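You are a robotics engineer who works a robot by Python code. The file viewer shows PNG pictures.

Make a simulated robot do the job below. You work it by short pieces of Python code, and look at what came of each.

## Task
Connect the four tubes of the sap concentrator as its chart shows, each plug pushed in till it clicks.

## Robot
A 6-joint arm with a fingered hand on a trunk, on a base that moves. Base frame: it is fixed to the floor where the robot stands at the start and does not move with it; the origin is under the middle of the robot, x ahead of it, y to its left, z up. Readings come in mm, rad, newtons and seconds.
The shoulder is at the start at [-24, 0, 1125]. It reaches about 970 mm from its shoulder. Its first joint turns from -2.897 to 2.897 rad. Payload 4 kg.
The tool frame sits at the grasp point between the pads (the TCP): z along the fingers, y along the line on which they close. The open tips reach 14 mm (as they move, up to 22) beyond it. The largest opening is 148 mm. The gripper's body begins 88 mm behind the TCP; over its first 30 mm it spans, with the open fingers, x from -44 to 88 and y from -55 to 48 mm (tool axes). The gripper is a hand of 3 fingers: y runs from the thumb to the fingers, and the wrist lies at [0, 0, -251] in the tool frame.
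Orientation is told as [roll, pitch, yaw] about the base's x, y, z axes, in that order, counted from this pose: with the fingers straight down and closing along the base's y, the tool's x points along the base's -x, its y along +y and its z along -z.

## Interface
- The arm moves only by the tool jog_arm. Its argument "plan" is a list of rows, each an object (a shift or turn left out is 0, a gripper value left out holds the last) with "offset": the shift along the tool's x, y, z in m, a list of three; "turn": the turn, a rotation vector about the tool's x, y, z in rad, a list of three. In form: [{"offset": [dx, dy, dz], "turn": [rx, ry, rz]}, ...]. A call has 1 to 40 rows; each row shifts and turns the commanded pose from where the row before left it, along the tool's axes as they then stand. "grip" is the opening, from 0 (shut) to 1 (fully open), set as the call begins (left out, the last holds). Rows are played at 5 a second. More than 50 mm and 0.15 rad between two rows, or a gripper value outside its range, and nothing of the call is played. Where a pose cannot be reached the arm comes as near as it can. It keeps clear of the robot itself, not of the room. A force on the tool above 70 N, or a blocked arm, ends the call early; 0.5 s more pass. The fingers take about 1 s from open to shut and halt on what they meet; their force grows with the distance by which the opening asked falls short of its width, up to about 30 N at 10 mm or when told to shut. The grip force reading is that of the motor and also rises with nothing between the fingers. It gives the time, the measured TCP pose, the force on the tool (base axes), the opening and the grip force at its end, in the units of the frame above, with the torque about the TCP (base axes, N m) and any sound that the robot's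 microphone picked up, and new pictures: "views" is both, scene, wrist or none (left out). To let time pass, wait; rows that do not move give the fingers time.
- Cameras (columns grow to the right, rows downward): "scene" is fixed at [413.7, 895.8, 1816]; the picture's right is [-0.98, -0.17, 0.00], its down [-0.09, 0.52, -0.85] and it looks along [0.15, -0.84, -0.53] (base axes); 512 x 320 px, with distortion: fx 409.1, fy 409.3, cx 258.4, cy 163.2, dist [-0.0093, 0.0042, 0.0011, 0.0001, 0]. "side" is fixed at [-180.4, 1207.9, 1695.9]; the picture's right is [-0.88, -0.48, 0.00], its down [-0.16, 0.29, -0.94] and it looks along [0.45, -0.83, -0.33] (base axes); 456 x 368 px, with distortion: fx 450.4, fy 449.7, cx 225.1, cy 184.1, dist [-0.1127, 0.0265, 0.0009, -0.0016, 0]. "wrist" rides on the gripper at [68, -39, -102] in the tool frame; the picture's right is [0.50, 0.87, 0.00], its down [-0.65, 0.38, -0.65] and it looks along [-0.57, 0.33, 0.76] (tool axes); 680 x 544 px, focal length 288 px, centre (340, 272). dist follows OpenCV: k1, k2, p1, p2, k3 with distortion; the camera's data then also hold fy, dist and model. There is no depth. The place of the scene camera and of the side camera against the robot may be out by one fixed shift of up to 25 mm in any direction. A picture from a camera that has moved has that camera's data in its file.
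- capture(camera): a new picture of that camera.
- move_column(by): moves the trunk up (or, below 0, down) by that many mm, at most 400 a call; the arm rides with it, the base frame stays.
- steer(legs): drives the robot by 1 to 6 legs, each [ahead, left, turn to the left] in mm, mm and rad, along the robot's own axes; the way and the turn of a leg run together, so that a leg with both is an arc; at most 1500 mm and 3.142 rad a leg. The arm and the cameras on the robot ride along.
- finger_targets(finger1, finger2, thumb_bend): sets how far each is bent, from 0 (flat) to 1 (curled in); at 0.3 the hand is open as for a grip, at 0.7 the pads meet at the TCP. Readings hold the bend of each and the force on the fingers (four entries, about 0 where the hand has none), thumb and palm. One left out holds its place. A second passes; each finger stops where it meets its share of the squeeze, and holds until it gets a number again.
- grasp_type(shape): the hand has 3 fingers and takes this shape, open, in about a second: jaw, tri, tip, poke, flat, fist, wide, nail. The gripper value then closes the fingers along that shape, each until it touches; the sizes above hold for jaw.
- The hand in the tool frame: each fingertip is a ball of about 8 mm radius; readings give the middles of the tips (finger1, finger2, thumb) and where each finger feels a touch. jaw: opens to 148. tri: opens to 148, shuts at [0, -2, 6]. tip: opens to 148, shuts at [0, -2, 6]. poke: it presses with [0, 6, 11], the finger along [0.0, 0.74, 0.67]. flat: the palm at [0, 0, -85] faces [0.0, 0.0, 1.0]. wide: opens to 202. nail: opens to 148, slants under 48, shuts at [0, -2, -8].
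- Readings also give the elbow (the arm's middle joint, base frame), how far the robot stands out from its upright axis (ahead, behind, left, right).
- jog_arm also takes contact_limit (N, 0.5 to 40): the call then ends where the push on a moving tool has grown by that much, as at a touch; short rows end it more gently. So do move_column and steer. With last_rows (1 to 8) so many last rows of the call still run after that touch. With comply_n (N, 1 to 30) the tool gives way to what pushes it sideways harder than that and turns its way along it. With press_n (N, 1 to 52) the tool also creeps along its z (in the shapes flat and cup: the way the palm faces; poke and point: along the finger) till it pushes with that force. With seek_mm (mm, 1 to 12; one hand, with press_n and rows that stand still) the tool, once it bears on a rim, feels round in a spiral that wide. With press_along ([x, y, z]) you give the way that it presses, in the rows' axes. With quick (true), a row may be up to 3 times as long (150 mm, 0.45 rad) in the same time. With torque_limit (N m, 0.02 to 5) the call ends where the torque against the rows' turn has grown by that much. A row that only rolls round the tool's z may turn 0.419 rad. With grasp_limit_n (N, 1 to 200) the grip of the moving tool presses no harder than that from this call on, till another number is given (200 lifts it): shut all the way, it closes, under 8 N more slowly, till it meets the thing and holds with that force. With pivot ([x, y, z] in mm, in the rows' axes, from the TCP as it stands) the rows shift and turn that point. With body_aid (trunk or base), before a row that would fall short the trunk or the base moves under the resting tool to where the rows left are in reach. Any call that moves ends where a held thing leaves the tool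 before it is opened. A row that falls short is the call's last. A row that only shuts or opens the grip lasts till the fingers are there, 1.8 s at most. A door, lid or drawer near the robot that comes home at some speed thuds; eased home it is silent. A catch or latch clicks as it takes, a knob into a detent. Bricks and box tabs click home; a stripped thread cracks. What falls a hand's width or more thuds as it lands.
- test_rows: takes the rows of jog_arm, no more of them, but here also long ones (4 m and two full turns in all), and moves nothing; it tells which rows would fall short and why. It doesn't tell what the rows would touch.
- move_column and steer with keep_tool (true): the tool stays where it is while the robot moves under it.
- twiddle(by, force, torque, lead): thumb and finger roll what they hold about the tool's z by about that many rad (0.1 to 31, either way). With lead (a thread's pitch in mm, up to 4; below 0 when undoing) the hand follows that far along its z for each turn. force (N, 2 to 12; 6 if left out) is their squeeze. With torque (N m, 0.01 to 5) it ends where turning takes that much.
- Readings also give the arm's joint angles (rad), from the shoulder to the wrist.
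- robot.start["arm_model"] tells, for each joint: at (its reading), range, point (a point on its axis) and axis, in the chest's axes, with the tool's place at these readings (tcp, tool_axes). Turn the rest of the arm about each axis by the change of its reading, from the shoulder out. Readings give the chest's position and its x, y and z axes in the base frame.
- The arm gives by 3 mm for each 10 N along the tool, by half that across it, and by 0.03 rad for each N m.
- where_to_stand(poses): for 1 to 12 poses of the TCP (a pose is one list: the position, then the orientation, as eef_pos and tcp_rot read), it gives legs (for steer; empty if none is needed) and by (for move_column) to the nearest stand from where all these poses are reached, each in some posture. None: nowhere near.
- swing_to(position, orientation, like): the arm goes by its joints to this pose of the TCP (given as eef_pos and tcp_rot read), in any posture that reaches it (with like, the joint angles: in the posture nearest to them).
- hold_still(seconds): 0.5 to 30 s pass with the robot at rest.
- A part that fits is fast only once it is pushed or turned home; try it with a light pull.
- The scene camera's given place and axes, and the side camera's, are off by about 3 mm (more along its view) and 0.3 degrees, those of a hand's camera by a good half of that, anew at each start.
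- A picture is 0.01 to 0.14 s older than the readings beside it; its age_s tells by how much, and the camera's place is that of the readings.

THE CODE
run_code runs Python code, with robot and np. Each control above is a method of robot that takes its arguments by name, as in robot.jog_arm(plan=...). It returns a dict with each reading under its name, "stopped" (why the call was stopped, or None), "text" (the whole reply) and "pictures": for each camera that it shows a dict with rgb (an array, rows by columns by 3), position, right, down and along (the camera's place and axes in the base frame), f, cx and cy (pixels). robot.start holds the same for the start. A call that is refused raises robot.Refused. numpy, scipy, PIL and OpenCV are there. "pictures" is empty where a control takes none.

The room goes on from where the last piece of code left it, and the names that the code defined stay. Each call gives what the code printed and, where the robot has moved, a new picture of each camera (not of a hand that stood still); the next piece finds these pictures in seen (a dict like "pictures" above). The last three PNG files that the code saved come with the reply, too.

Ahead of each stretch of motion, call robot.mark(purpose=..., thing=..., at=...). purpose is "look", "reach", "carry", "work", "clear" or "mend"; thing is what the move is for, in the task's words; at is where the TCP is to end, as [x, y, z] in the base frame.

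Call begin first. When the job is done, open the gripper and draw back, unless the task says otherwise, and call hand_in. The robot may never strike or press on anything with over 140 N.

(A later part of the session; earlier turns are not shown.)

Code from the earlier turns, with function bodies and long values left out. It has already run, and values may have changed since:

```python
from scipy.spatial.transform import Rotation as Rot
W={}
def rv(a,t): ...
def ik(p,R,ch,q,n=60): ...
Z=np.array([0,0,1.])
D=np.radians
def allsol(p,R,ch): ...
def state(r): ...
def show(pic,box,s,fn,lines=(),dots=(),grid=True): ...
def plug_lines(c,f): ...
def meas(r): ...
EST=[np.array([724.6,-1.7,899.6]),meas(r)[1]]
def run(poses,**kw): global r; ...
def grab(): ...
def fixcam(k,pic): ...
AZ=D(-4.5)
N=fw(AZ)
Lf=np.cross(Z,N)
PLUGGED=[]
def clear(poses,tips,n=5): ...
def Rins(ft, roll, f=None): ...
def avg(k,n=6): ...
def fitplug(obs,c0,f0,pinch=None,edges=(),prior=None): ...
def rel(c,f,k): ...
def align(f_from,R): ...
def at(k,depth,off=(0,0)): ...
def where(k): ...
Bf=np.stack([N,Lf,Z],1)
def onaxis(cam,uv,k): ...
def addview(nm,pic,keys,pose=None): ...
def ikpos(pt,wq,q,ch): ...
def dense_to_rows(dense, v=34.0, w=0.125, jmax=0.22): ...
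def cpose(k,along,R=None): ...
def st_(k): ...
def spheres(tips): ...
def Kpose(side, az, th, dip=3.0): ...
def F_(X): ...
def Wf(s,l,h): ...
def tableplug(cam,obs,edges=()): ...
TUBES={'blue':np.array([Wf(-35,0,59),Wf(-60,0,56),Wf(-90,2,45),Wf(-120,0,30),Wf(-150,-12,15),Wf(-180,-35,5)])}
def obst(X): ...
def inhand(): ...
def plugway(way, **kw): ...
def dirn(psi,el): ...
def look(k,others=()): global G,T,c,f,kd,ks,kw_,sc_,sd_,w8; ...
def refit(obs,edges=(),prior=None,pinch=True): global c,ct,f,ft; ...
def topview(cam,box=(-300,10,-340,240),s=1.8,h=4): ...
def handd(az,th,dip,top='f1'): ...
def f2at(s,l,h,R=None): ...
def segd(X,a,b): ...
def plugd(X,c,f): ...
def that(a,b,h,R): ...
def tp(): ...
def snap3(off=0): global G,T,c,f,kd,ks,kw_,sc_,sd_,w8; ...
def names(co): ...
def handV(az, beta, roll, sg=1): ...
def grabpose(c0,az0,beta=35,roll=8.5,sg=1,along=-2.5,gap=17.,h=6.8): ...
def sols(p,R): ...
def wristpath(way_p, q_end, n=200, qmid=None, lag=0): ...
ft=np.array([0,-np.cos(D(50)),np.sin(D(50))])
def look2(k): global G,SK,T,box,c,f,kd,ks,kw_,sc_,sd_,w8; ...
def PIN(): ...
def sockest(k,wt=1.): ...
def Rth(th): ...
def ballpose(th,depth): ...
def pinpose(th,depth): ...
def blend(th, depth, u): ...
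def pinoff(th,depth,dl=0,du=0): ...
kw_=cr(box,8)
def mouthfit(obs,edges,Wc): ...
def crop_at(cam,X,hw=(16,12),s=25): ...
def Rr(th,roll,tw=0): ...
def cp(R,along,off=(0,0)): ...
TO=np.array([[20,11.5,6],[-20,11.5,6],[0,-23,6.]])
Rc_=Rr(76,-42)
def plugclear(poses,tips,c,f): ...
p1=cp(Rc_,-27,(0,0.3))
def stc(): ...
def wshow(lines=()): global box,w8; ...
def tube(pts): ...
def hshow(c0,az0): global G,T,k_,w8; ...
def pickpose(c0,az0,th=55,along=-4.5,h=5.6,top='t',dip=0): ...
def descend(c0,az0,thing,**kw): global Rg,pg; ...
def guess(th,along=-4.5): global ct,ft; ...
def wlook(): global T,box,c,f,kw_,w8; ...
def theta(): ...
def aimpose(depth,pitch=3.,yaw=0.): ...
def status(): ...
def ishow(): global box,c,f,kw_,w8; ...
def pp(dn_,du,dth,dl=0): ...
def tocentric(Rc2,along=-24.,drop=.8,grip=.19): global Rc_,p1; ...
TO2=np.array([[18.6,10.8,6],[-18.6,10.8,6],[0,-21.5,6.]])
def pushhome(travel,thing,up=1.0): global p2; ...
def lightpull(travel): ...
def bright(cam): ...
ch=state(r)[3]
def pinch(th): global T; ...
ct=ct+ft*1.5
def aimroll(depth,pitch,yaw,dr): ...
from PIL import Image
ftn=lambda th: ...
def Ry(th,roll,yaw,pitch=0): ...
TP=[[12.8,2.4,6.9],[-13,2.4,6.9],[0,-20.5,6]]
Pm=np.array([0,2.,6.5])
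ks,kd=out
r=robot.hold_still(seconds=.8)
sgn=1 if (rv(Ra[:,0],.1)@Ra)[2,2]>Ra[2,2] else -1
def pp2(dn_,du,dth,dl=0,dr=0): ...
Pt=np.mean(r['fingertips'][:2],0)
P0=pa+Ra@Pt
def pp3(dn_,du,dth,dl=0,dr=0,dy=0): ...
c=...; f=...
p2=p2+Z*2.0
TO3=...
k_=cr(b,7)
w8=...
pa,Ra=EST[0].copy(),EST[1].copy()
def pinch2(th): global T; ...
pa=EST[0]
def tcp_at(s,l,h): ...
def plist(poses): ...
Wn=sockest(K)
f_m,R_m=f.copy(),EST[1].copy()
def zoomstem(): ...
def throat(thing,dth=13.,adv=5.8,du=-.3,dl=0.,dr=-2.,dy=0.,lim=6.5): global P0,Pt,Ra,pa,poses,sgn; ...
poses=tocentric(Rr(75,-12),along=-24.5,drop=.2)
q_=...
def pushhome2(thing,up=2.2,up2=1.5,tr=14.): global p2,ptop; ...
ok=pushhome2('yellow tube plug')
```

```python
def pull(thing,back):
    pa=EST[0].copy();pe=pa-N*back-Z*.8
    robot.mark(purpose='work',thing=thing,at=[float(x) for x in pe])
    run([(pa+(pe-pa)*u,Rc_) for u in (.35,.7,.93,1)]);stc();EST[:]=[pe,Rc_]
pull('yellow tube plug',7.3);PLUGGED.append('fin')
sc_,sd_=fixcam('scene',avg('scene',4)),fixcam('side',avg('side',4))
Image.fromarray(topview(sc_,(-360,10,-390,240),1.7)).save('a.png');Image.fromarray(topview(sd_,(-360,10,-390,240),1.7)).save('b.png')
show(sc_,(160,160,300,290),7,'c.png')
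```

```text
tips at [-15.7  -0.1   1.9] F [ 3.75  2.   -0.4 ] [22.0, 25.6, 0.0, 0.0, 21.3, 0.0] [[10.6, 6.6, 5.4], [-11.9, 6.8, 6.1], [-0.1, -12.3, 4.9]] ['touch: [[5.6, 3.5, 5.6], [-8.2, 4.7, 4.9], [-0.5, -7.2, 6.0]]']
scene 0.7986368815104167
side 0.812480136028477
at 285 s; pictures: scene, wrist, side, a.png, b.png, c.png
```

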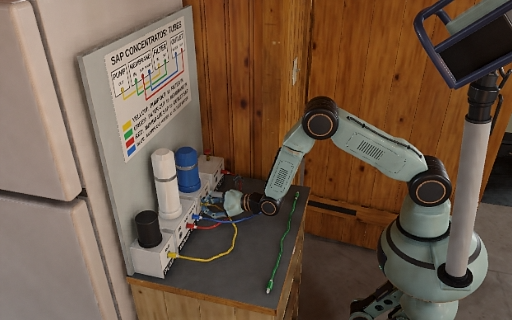

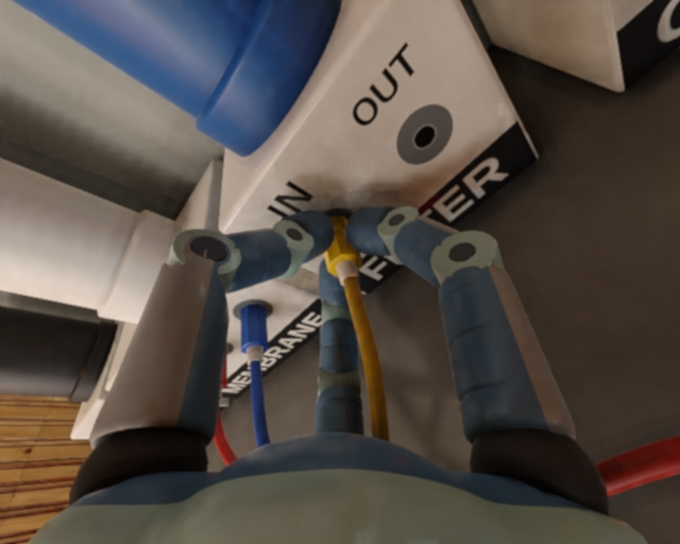

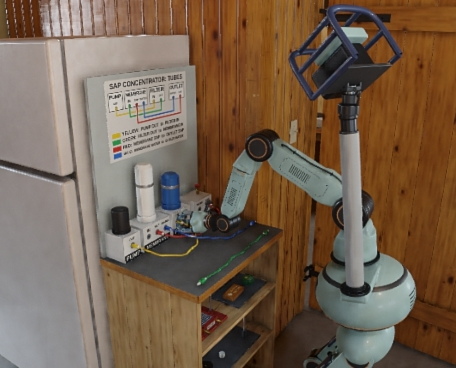

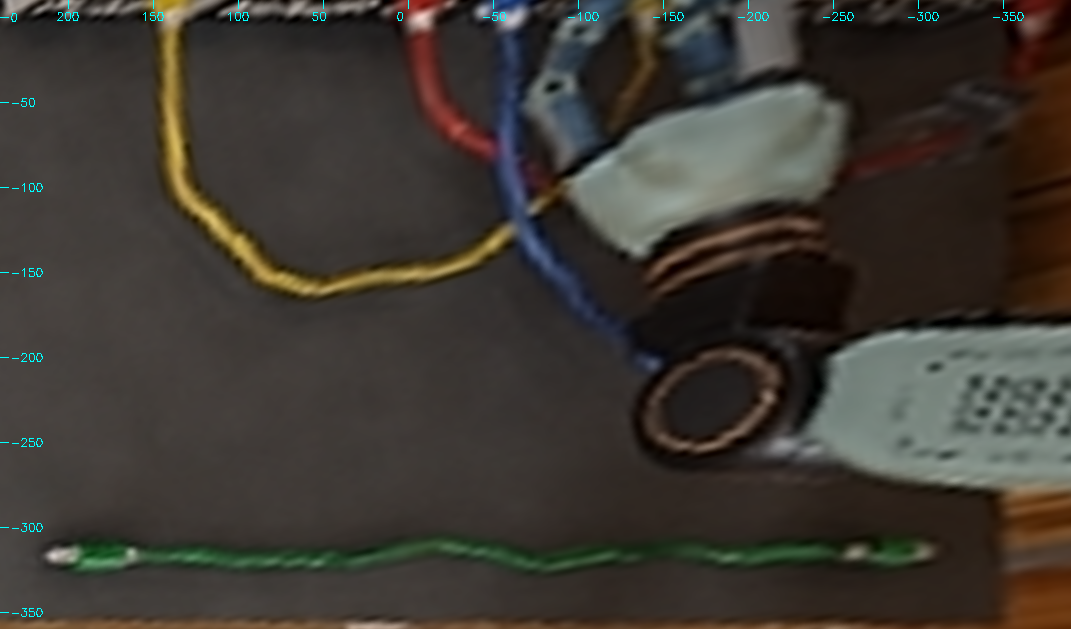

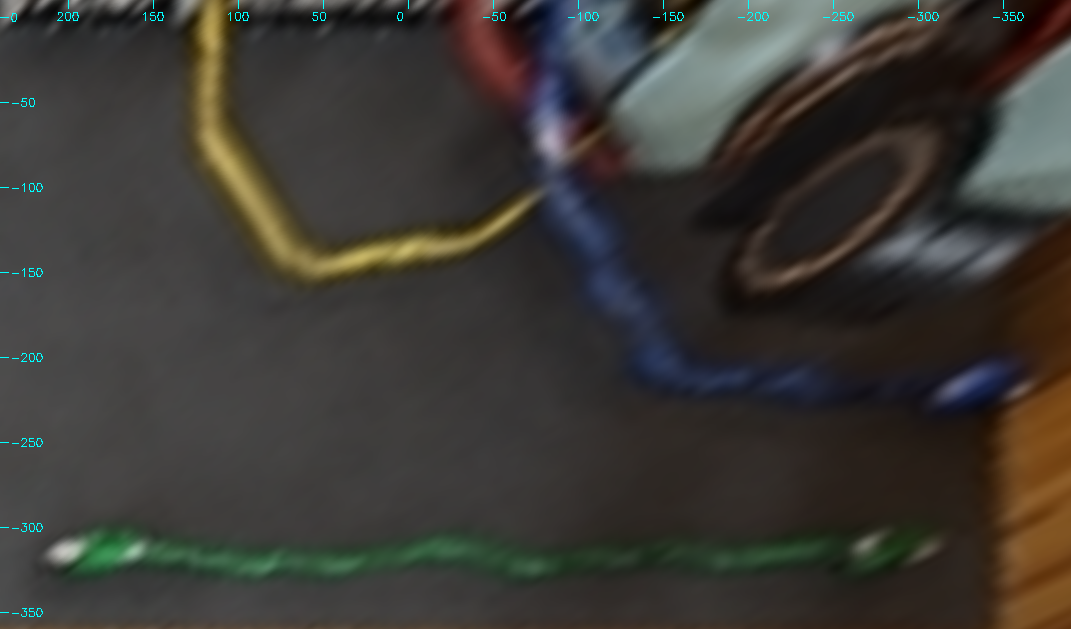

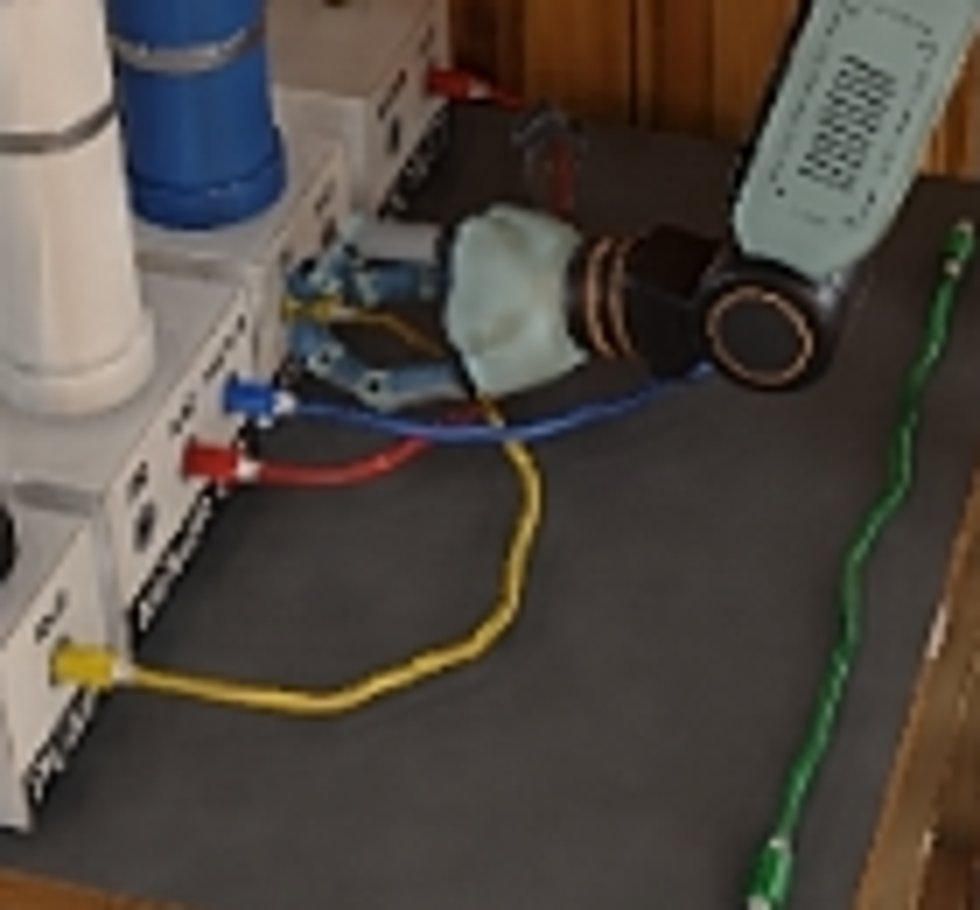

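```python
TUBES['yel']=tube([(-34,190,59),(-101,169,43),(-140,125,16),(-163,65,8),(-152,0,14),(-125,-45,28),(-85,-70,48),(-34,-78,59)])
TUBES['blue']=tube([(-34,0,59),(-101,-12,50),(-150,-50,36),(-195,-115,14),(-213,-165,4),(-218,-250,4),(-218,-300,5)])
c0=Wf(-217,-341,7.4);az0=AZ+D(-87)
pg,Rg=pickpose(c0,az0,th=50,h=3.6,along=-4);ph=pg+Z*25
print([x.round(2) for x in allsol(ph,Rg,ch)],clear([(pg,Rg)],TO,4))
qe=[x for x in allsol(ph,Rg,ch) if x[4]<0 and x[2]>0][0];qn=np.array(state(r)[2])
pa=EST[0].copy();up_=-Rc_[:,1];up_=up_-N*(up_@N)
dense=wristpath(([pa,pa-N*15+up_*9,pa-N*38+up_*30,Wf(-135,-195,88),Wf(-200,-310,58),ph],[0,.1,.22,.55,.84,1]),qe[3:],qmid=[(.1,qn[3:]+[.02,.04,-.02])])
poses=dense_to_rows(dense,v=38);print(len(poses),np.linalg.norm(poses[-1][0]-ph),Rot.from_matrix(poses[-1][1].T@Rg).magnitude())
for p_,R_ in poses: print(F_(p_+R_@[0,0,6]).round(0),clear([(p_,R_)],TO3,3))
```

```text
[array([ 0.16,  0.71,  1.8 , -1.28,  0.89, -0.65]), array([ 0.16,  2.22, -1.37, -0.89,  1.86, -2.11]), array([ 0.16,  0.71,  1.8 ,  1.87, -0.89,  2.49])] [('table', (-6.5, 'f2tip')), ('wall', (15.1, 'thtip')), ('tube blue', (21.0, 'f2dip')), ('tube red', (71.9, 'f2pip'))]
17 0.011825298346135634 0.0012335862685105914
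[-29. -77.  68.] [('plug fin', (4.1, 'f2tip')), ('tube yel', (8.9, 'f2tip')), ('tube blue', (10.1, 'f2prox'))]
[-48. -72.  86.] [('tube blue', (7.0, 'f2pip')), ('plug fin', (9.7, 'f2tip')), ('tube yel', (14.1, 'f2tip'))]
[-76. -90.  89.] [('tube yel', (10.2, 'f2tip')), ('tube blue', (15.4, 'f2pip')), ('plug fin', (20.6, 'f2tip'))]
[ -94. -123.   88.] [('tube yel', (27.0, 'f2dip')), ('tube blue', (27.1, 'f2pip')), ('tube red', (36.3, 'f2mid'))]
[-110. -157.   87.] [('tube blue', (40.2, 'f2pip')), ('tube red', (43.3, 'f2dip')), ('tube yel', (51.5, 'f2pip'))]
[-126. -189.   86.] [('tube red', (48.5, 'f2tip')), ('tube blue', (51.3, 'f2pip')), ('table', (58.8, 'f2pip'))]
[-141. -216.   83.] [('tube red', (51.5, 'f2tip')), ('tube blue', (57.5, 'f2pip')), ('table', (57.6, 'f2pip'))]
[-155. -242.   78.] [('table', (53.4, 'f2dip')), ('tube red', (55.7, 'f2tip')), ('tube blue', (59.5, 'f2pip'))]
[-169. -265.   72.] [('table', (48.0, 'f2dip')), ('tube blue', (53.8, 'f1dip')), ('tube red', (62.9, 'f2tip'))]
[-181. -286.   66.] [('table', (42.3, 'f2tip')), ('tube blue', (44.3, 'f1tip')), ('tube red', (71.0, 'f2tip'))]
[-191. -303.   60.] [('table', (36.7, 'f2tip')), ('tube blue', (37.0, 'f1tip')), ('wall', (57.4, 'thtip'))]
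[-198. -315.   55.] [('table', (32.1, 'f2tip')), ('tube blue', (34.4, 'f1tip')), ('wall', (44.0, 'thtip'))]
[-204. -324.   50.] [('table', (28.1, 'f2tip')), ('tube blue', (32.6, 'f2tip')), ('wall', (33.7, 'thtip'))]
[-209. -332.   45.] [('table', (24.5, 'f2tip')), ('wall', (25.2, 'thtip')), ('tube blue', (31.0, 'f2tip'))]
[-214. -338.   41.] [('wall', (18.7, 'thtip')), ('table', (21.1, 'f2tip')), ('tube blue', (30.5, 'f2dip'))]
[-216. -341.   38.] [('wall', (15.1, 'thtip')), ('table', (18.8, 'f2tip')), ('tube blue', (30.7, 'f2dip'))]
[-217. -342.   36.] [('wall', (13.8, 'thtip')), ('table', (17.7, 'f2tip')), ('tube blue', (31.0, 'f2dip'))]
at 285 s; pictures: none, as the robot has not moved
```

```python
pa=EST[0].copy()
robot.mark(purpose='clear',thing='yellow tube plug',at=[float(x) for x in poses[1][0]])
run([(pa+N*1.5,Rc_),(pa+N*1.5,Rc_),(pa-N*2+up_*1,Rc_)]+poses[:2],grip=.22);tp()
if np.linalg.norm(r['wrist_force'])<2.5 and not r['stopped']:
    robot.mark(purpose='reach',thing='blue tube plug',at=[float(x) for x in ph])
    run(poses[2:],grip=.2);tp();hshow(c0,az0)
```

```text
[[-51.5, -96.2, 79.5], [-51.3, -55.1, 70.5], [-39.4, -67.8, 108.2]] [0.0, 0.8, 0.4] [0.61, 0.61, 0.61] [0.0, 0.0, 0.1, 0.1, 0.0, 0.0] [[21.0, 12.3, 5.9], [-21.1, 11.9, 6.1], [-0.4, -24.0, 6.6]] []
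[[-235.4, -335.3, 27.6], [-196.0, -333.9, 27.9], [-214.5, -356.3, 53.1]] [0.2, -1.2, -0.6] [0.62, 0.62, 0.62] [0.0, 0.0, 0.1, 0.1, 0.1, 0.0] [[19.7, 11.2, 5.7], [-19.7, 10.5, 6.0], [0.0, -22.5, 6.2]] []
at 290 s; pictures: scene, wrist, side, a.png
```

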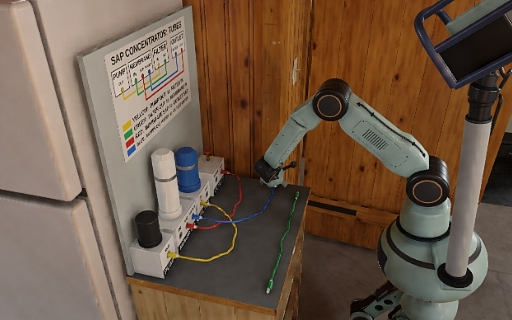

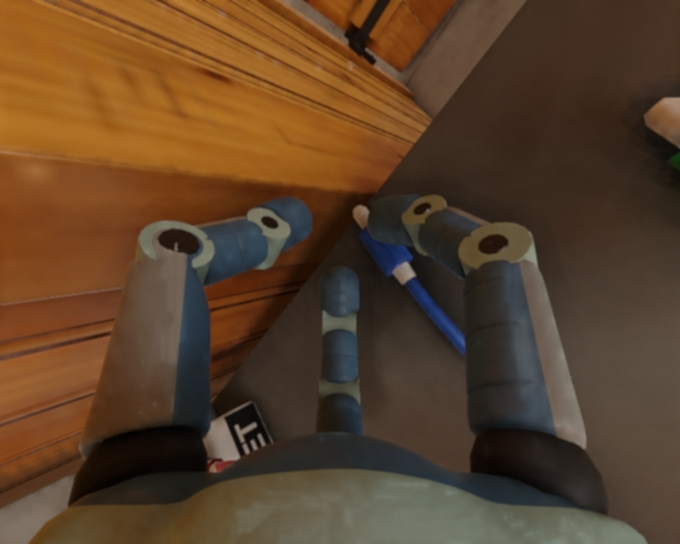

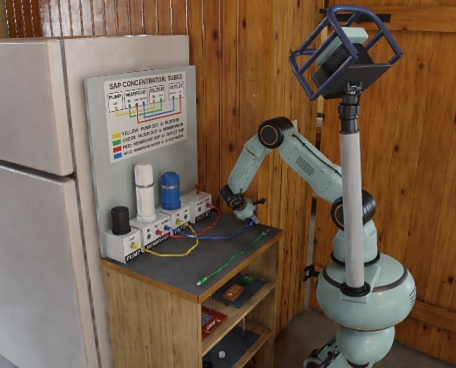

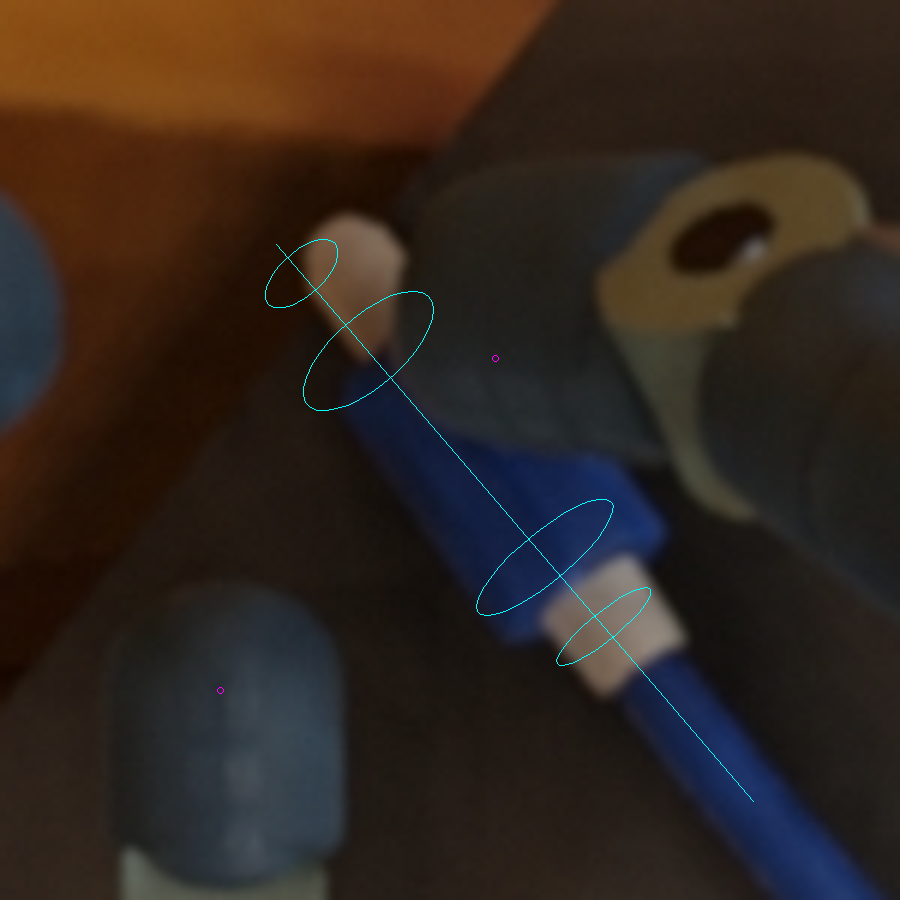

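```python
c0,az0=tableplug(w8,[(k_(354,260),'ball'),(k_(586,585),'rear'),(k_(648,668),'collar')],[(k_(342,402),7.7),(k_(503,640),7.7),(k_(668,528),7.7)])
descend(c0,az0,'blue tube plug',th=50,h=3.6,along=-4.0);print(r['touch'],r['moment'])
```

```text
plug [-219.82 -336.74    7.4 ] heading off the panel normal -92.7 res [ 0.71  0.94  0.01  0.07 -0.95 -0.6   0.15  0.62  0.31  1.29]
[[-236.5, -329.6, 9.0], [-202.5, -330.7, 8.9], [-219.5, -348.5, 29.9]] [0.3, 0.9, 7.9] [0.65, 0.65, 0.63] [4.2, 4.2, 0.0, 0.1, 0.1, 0.1] [[17.4, 7.6, 5.1], [-16.6, 7.9, 4.8], [-0.5, -20.1, 5.6]] ['touch: [[19.2, 14.1, 10.0], [-18.9, 13.6, 10.3], -]']
along [-6.36 -6.87 11.77] across [ 17.03 -16.97  -0.92]
[[19.2, 14.1, 10.0], [-18.9, 13.6, 10.3], None] [0.01, -0.02, 0.01]
at 292 s; pictures: scene, wrist, side
```

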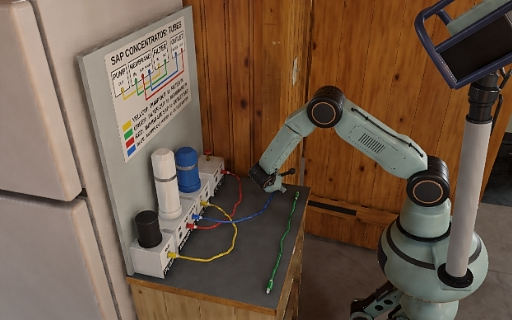

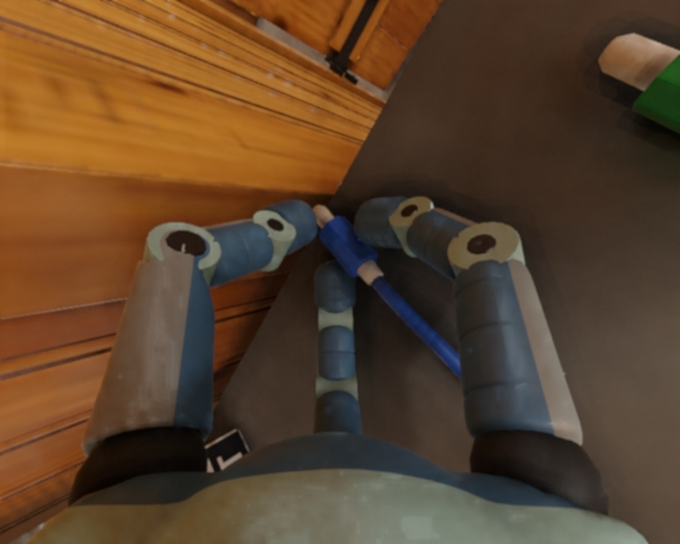

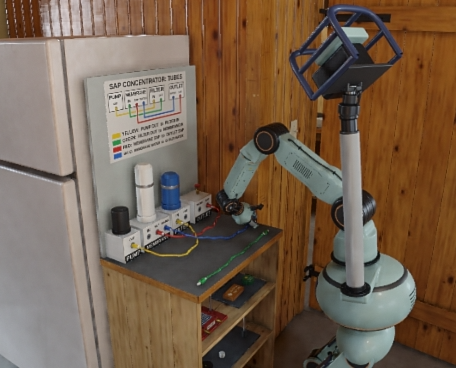

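```python
pinch2(50)
```

```text
[[-232.9, -331.3, 9.9], [-205.0, -333.7, 10.2], [-219.6, -347.5, 30.0]] [0.3, 2.3, 6.8] [0.66, 0.66, 0.63] [8.2, 7.4, 0.1, 0.0, 0.0, 0.0] [[13.5, 5.3, 6.6], [-14.5, 4.3, 7.3], [-0.5, -20.1, 5.6]] ['mean force: [0.07, 1.91, 6.66]', 'touch: [[10.5, 7.5, 10.1], [-10.0, 6.6, 9.6], -]']
[[-230.9, -334.4, 10.4], [-205.8, -335.5, 9.9], [-218.6, -349.3, 27.7]] [-0.4, -0.7, 0.1] [0.67, 0.68, 0.63] [10.2, 10.3, 0.0, 0.0, 0.0, 0.1] [[12.4, 2.3, 5.7], [-12.7, 2.7, 6.0], [-0.5, -20.1, 5.6]] ['mean force: [-0.03, 0.77, 2.07]', 'touch: [[8.2, 2.0, 5.9], [-8.1, 1.8, 6.1], -]']
wrist 2.221563220876586
at 294 s; pictures: scene, wrist, side, a.png
```

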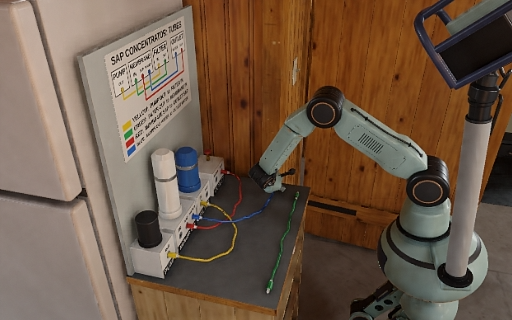

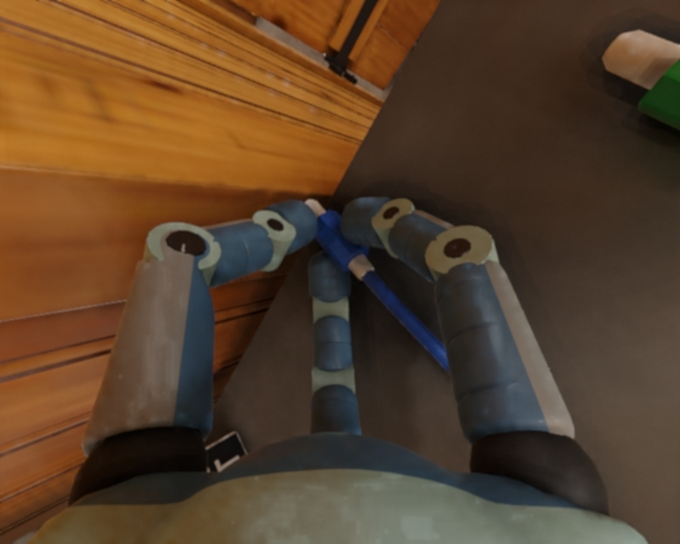

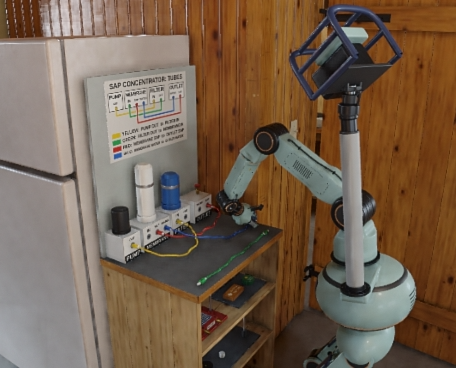

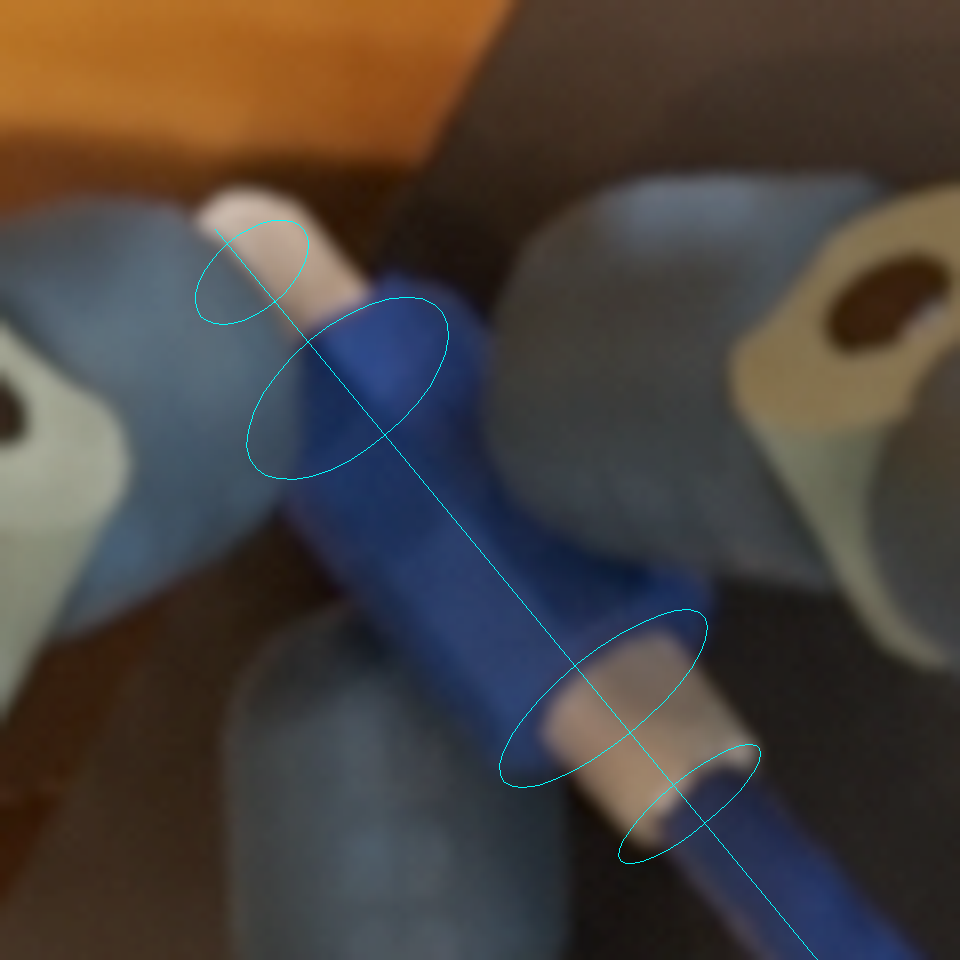

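```python
refit([(w8,kw_(258,242),'ball',.9),(w8,kw_(608,675),'rear',1.),(w8,kw_(698,797),'collar',1.)],
      edges=[(w8,kw_(285,500),7.7,.3),(w8,kw_(500,765),7.7,.3),(w8,kw_(712,590),7.7,.3),(w8,kw_(465,300),7.7,.3)],prior=(2,.06))
print(F_(c),theta());K='owat';Wn=W[K].copy()
TUBES['blue']=tube([(-34,0,59),(-101,-12,50),(-150,-50,36),(-180,-115,14)])
sc_,sd_=fixcam('scene',avg('scene',4)),fixcam('side',avg('side',4))
show(sc_,(180,160,270,250),10,'a.png',[TUBES['red'],TUBES['yel']]);show(sd_,(150,190,240,270),10,'b.png',[TUBES['red'],TUBES['yel']])
for ro in(-12,-20,-30,-40):
    o=[]
    for th_,yaw,al in((44,-3,-42),(44,0,-28),(57,0,-24),(70,0,-24),(76,0,-24)):
        R_=Ry(th_,ro,yaw);p_=Wn+N*al-R_@(Pm if th_<65 else np.array([0,0,6.]))
        o.append((th_,[x.round(2)[3:] for x in allsol(p_,R_,ch) if x[2]>0 and x[4]<0],clear([(p_,R_)],TP if th_<65 else TO2,3)))
    print(ro);[print('  ',x) for x in o]
```

```text
plug [ 594.01 -467.66  869.23] az -98.6 el 3.3 sd [0.51 0.59 0.86] [1.01 1.46] res [-0.65  0.68 -0.02  0.92 -0.2  -0.73  0.84 -0.37  0.06 -0.14  0.51 -0.72  0.24  0.12 -0.47 -0.36 -0.17  0.39 -0.37]
tool [ 0.8  -1.39 10.2 ] [ 0.02 -0.69  0.73] along [-5.03 -5.64] off-chord 0.5
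[-220.85 -341.57    9.63] 46.7214896458298
scene 0.7986551920572916
side 0.8127761092041699
-12
   (44, [array([ 0.26, -0.19,  2.68])], [('box', (17.7, 'thtip')), ('plug osap', (25.0, 'f1dip')), ('tube red', (26.0, 'f1mid'))])
   (44, [array([ 0.  , -0.15,  2.89])], [('box', (3.8, 'thtip')), ('plug osap', (20.2, 'f1mid')), ('tube red', (23.5, 'f1mid'))])
   (57, [array([-0.16, -0.53,  3.03])], [('box', (3.8, 'thtip')), ('plug osap', (15.0, 'f1mid')), ('tube red', (16.1, 'f1pip'))])
   (70, [array([-0.21, -0.89,  3.04])], [('tube red', (0.1, 'f1pip')), ('box', (8.3, 'thtip')), ('plug osap', (8.3, 'f1mid'))])
   (76, [array([-0.23, -1.05,  3.04])], [('tube red', (-5.2, 'f1pip')), ('plug osap', (7.4, 'f1mid')), ('box', (10.5, 'thtip'))])
-20
   (44, [array([ 0.71, -0.28,  2.17])], [('box', (17.6, 'thtip')), ('plug osap', (27.3, 'f1dip')), ('tube red', (29.3, 'f1dip'))])
   (44, [array([ 0.6 , -0.24,  2.24])], [('box', (3.8, 'thtip')), ('plug osap', (24.0, 'f1dip')), ('tube red', (28.4, 'f1mid'))])
   (57, [array([ 0.05, -0.56,  2.74])], [('box', (3.8, 'thtip')), ('plug osap', (18.4, 'f1mid')), ('tube red', (22.0, 'f1mid'))])
   (70, [array([-0.12, -0.91,  2.85])], [('tube red', (6.0, 'f1pip')), ('box', (8.3, 'thtip')), ('plug osap', (8.7, 'f1mid'))])
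   (76, [array([-0.17, -1.06,  2.87])], [('tube red', (0.6, 'f1pip')), ('plug osap', (6.6, 'f1mid')), ('box', (10.5, 'thtip'))])
-30
   (44, [array([ 0.93, -0.44,  1.89])], [('box', (17.4, 'thtip')), ('plug osap', (30.8, 'f1dip')), ('tube red', (33.3, 'f1dip'))])
   (44, [array([ 0.86, -0.4 ,  1.91])], [('box', (3.8, 'thtip')), ('plug osap', (27.7, 'f1dip')), ('tube red', (32.7, 'f1dip'))])
   (57, [array([ 0.26, -0.64,  2.44])], [('box', (3.8, 'thtip')), ('plug osap', (23.5, 'f1mid')), ('tube red', (27.7, 'f1mid'))])
   (70, [array([-0.01, -0.95,  2.63])], [('box', (8.3, 'thtip')), ('plug osap', (11.4, 'f1mid')), ('tube red', (12.9, 'f1mid'))])
   (76, [array([-0.1 , -1.09,  2.67])], [('plug osap', (8.3, 'f1mid')), ('tube red', (8.5, 'f1pip')), ('box', (10.5, 'thtip'))])
-40
   (44, [array([ 1.02, -0.61,  1.73])], [('box', (17.3, 'thtip')), ('tube red', (27.3, 'f2pip')), ('table', (33.8, 'f2pip'))])
   (44, [array([ 0.95, -0.57,  1.74])], [('box', (3.8, 'thtip')), ('plug osap', (31.8, 'f1dip')), ('table', (33.8, 'f2pip'))])
   (57, [array([ 0.41, -0.74,  2.2 ])], [('box', (3.8, 'thtip')), ('table', (25.6, 'f2pip')), ('plug osap', (28.4, 'f1dip'))])
   (70, [array([ 0.07, -1.  ,  2.42])], [('box', (8.3, 'thtip')), ('tube red', (10.9, 'f2prox')), ('table', (11.0, 'f2pip'))])
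   (76, [array([-0.04, -1.12,  2.48])], [('tube red', (5.0, 'f2prox')), ('table', (7.0, 'f2pip')), ('box', (10.5, 'thtip'))])
at 294 s; pictures: a.png, b.png
```

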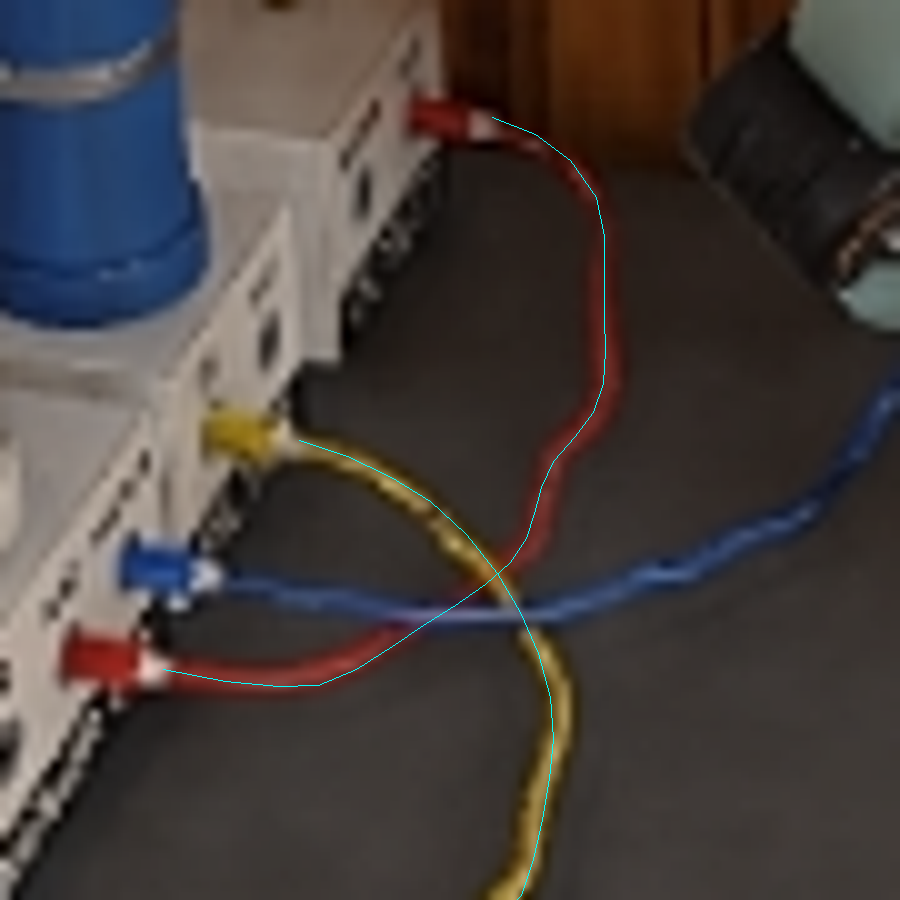

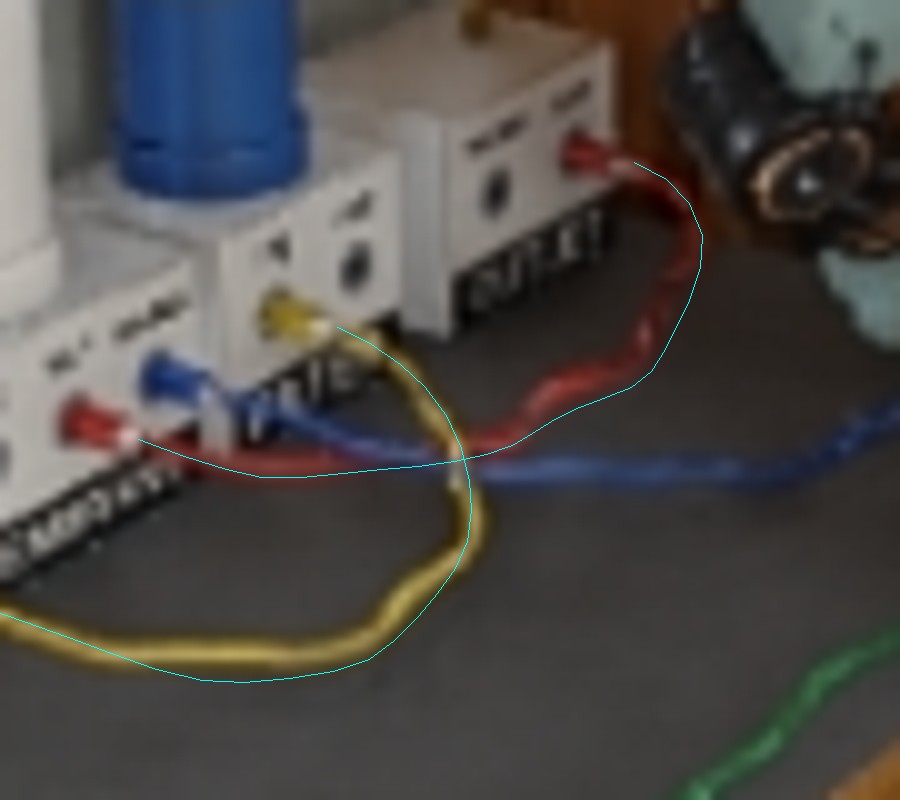

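```python
TUBES['red']=tube([(-34,50,59),(-75,38,50),(-97,-15,38),(-113,-85,27),(-107,-128,22),(-112,-185,18),(-99,-235,24),(-85,-277,38),(-60,-294,52),(-34,-297,59)])
Rg_=Rins(ft,D(-16),dirn(-3,0));pe=Wn-N*4.2-dirn(-3,0)*9-Rg_@(ct+23.8*ft)+Z*.5
qe=[x for x in allsol(pe,Rg_,ch) if x[4]<0 and x[2]>0][0];print(qe.round(2))
pa=EST[0]
dense=wristpath(([pa,Wf(-213,-327,35),Wf(-165,-300,60),Wf(-95,-256,69),pe],[0,.13,.42,.76,1]),qe[3:])
poses=dense_to_rows(dense,v=24,w=.105);print(len(poses),np.linalg.norm(poses[-1][0]-pe),Rot.from_matrix(poses[-1][1].T@Rg_).magnitude())
plist(poses)
```

```text
[ 0.22  0.66  1.79  0.37 -0.3   2.51]
18 0.0014321101965111003 0.0025800656567462285
[-220. -341.   13.] yaw -92 pitch 3 roll -0 [('table', (3.5, 'f2tip')), ('wall', (22.3, 'thtip'))]
[-218. -339.   20.] yaw -88 pitch 4 roll -1 [('table', (10.1, 'f2tip')), ('wall', (23.9, 'thtip'))]
[-214. -337.   28.] yaw -82 pitch 4 roll -2 [('table', (18.1, 'f2tip')), ('wall', (26.7, 'thtip'))]
[-207. -333.   35.] yaw -76 pitch 4 roll -3 [('table', (24.6, 'f2tip')), ('wall', (30.3, 'thtip'))]
[-198. -328.   41.] yaw -71 pitch 4 roll -3 [('table', (30.7, 'f2tip')), ('wall', (35.0, 'thtip'))]
[-187. -322.   47.] yaw -65 pitch 4 roll -4 [('table', (36.1, 'f2tip')), ('wall', (40.6, 'thtip'))]
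[-174. -315.   51.] yaw -59 pitch 4 roll -4 [('table', (40.7, 'f2tip')), ('wall', (46.8, 'thtip'))]
[-161. -308.   55.] yaw -53 pitch 4 roll -5 [('table', (43.9, 'f2tip')), ('wall', (53.6, 'thtip'))]
[-149. -300.   57.] yaw -48 pitch 4 roll -6 [('table', (46.3, 'f2tip')), ('tube red', (47.3, 'f2dip'))]
[-135. -292.   59.] yaw -42 pitch 4 roll -6 [('tube red', (36.3, 'f2tip')), ('table', (48.4, 'f2tip'))]
[-121. -282.   61.] yaw -36 pitch 4 roll -7 [('tube red', (26.1, 'f2tip')), ('table', (50.2, 'f2tip'))]
[-107. -273.   63.] yaw -31 pitch 3 roll -8 [('tube red', (19.8, 'f2tip')), ('plug osap', (44.4, 'thtip'))]
[ -93. -264.   64.] yaw -25 pitch 3 roll -10 [('tube red', (19.2, 'f2tip')), ('plug osap', (38.1, 'thtip'))]
[ -79. -256.   64.] yaw -19 pitch 2 roll -11 [('tube red', (17.9, 'f1tip')), ('plug osap', (36.2, 'thtip'))]
[ -65. -249.   63.] yaw -14 pitch 2 roll -13 [('tube red', (22.3, 'f1tip')), ('plug osap', (31.5, 'f1tip'))]
[ -52. -242.   62.] yaw -9 pitch 1 roll -15 [('tube red', (25.5, 'f1dip')), ('plug osap', (30.4, 'f1tip'))]
[ -42. -237.   61.] yaw -5 pitch 0 roll -17 [('box', (23.4, 'thtip')), ('tube red', (28.7, 'f1dip'))]
[ -38. -235.   60.] yaw -3 pitch -0 roll -17 [('box', (18.8, 'thtip')), ('plug osap', (29.2, 'f1dip'))]
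at 294 s; pictures: none, as the robot has not moved
```

```python
robot.mark(purpose='carry',thing='blue tube plug',at=[float(x) for x in pe])
run(poses);tp();look2('owat')
```

```text
[[-42.5, -245.4, 64.2], [-41.9, -221.6, 56.3], [-26.6, -228.7, 75.9]] [-0.5, -0.3, -0.5] [0.68, 0.68, 0.63] [10.1, 10.3, 0.1, 0.1, 0.1, 0.0] [[12.4, 2.3, 5.7], [-12.7, 2.7, 6.0], [-0.5, -20.1, 5.6]] ['touch: [[8.0, 2.2, 5.7], [-8.7, 1.7, 5.7], -]']
wrist 3.746532583621684
owat [-0.    1.43  0.58] (29, array([-1.43, -0.58, 11.92]), np.float64(0.06))
scene 0.8008829752604166
side 0.8130760551741673
at 298 s; pictures: scene, wrist, side, a.png, b.png, c.png
```

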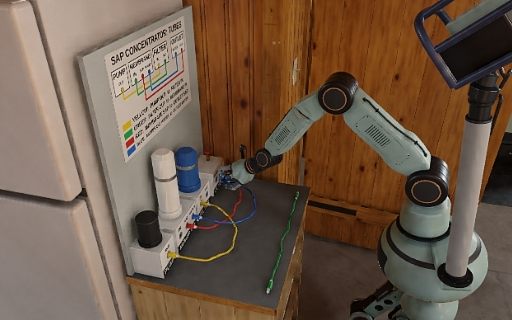

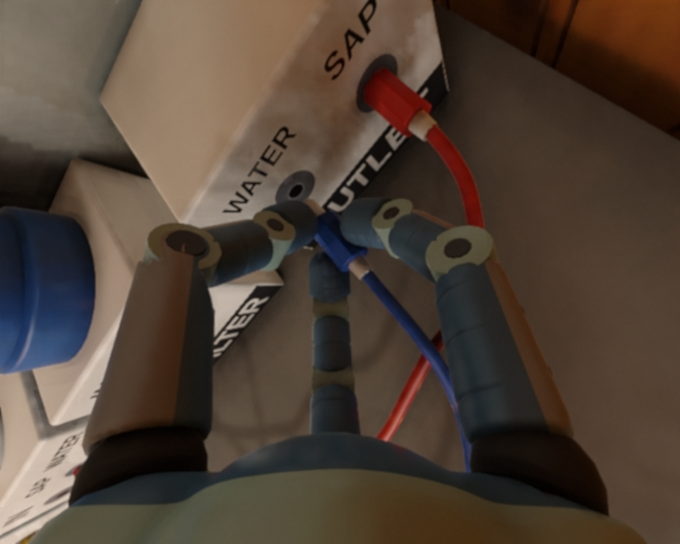

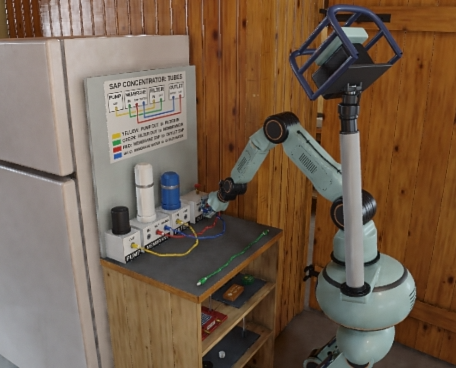

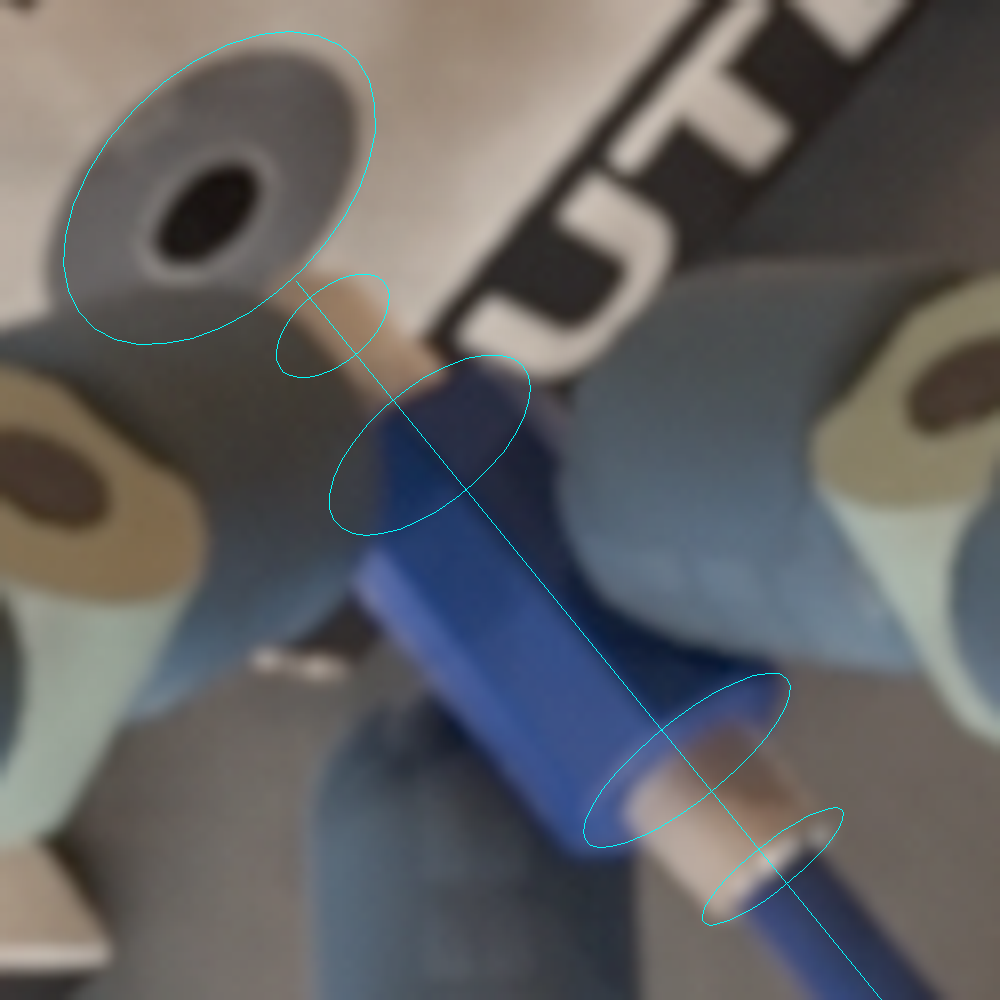

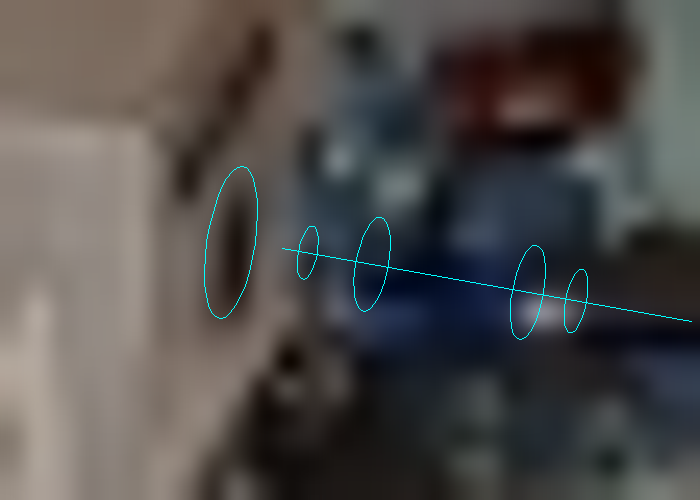

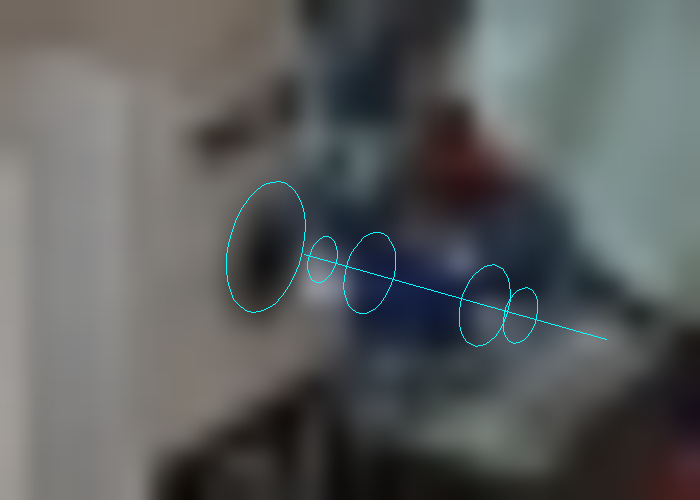

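```python
refit([(w8,kw_(330,318),'ball',.9),(w8,kw_(683,768),'rear',1.),(w8,kw_(775,872),'collar',1.),(sc_,ks(545,313),'cm',1.),(sd_,kd(320,282),'ball',1.)],
      edges=[(w8,kw_(352,590),7.7,.3),(w8,kw_(565,850),7.7,.3),(w8,kw_(790,680),7.7,.3),(w8,kw_(555,410),7.7,.3)],prior=(1.2,.05))
def tomouth(thing,dr=-1.5,dz=.3):
    global Wn,f_m,R_m,poses
    rel(c,f,K);print(theta());Wn=sockest(K);print((Wn-W[K])@Bf)
    f_m,R_m=f.copy(),EST[1].copy()
    B=(c+23.8*f-Wn)@Bf;print('ball',B+[4.2,0,0])
    y0=np.degrees(np.arcsin(f@Lf));p0=np.degrees(np.arcsin(f[2]));d0=B[0]+4.2
    poses=[]
    for d,u in((d0*.75,.3),(d0*.44,.65),(-1.5,.9),(.6,1),(2.6,1),(4.4,1),(6,1)):
        p_,R_=aimroll(d,p0*(1-u)-.5*u,y0*(1-u),dr*u);poses.append((p_+Z*dz+(Lf*B[1]+Z*B[2])*max(0,1-u*1.15),R_))
    print(clear(poses,r['fingertips'],3),ik(poses[-1][0],poses[-1][1],ch,np.array(state(r)[2]))[0].round(2))
    robot.mark(purpose='work',thing=thing,at=[float(x) for x in poses[-1][0]])
    run(poses,contact_limit=4);status();ishow()
    pm,Rm=meas(r);print('pinch',((pm+Rm@np.mean(r['fingertips'][:2],0)-Wn)@Bf).round(1));zoomstem()
tomouth('blue tube plug')
```

```text
plug [ 785.65 -374.83  919.83] az -7.7 el 1.2 sd [0.41 0.22 0.77] [0.67 1.54] res [-1.38  1.58 -0.42  0.02 -0.77  0.62  0.19 -0.51 -0.   -1.01  1.35  0.13  0.   -0.8   0.9  -0.32  0.23  0.16  0.19  0.49  0.12  0.04 -0.48]
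tool [ 0.26 -1.74 10.1 ] [ 0.03 -0.7   0.71] along [-5.31 -6.16] off-chord 0.5
tip: depth -8.5 left 0.8 up 1.3 | yaw -3.2 pitch 1.2
45.445596642180945
[0.1  1.46 0.44]
ball [-8.56 -0.46  0.8 ]
[('box', (3.8, 'thtip')), ('plug osap', (24.5, 'f1mid')), ('tube red', (28.9, 'f1mid'))] [ 0.23  0.68  1.72  0.36 -0.22  2.44]
ball: depth 5.2 left -0.2 up 0.4 F [-2.48 -0.4  -0.3 ] [10.6, 10.7, 0.1, 0.1, 0.0, 0.1] [[12.6, 3.2, 6.0], [-12.7, 2.7, 6.0], [-0.5, -20.1, 5.6]] ['touch: [[8.6, 2.8, 5.5], [-8.5, 2.3, 6.1], -]']
wrist 1.0352715902537486
pinch [-29.   -0.3   0.3]
wrist 5.8249432309688585
at 300 s; pictures: scene, wrist, side, a.png, b.png
```

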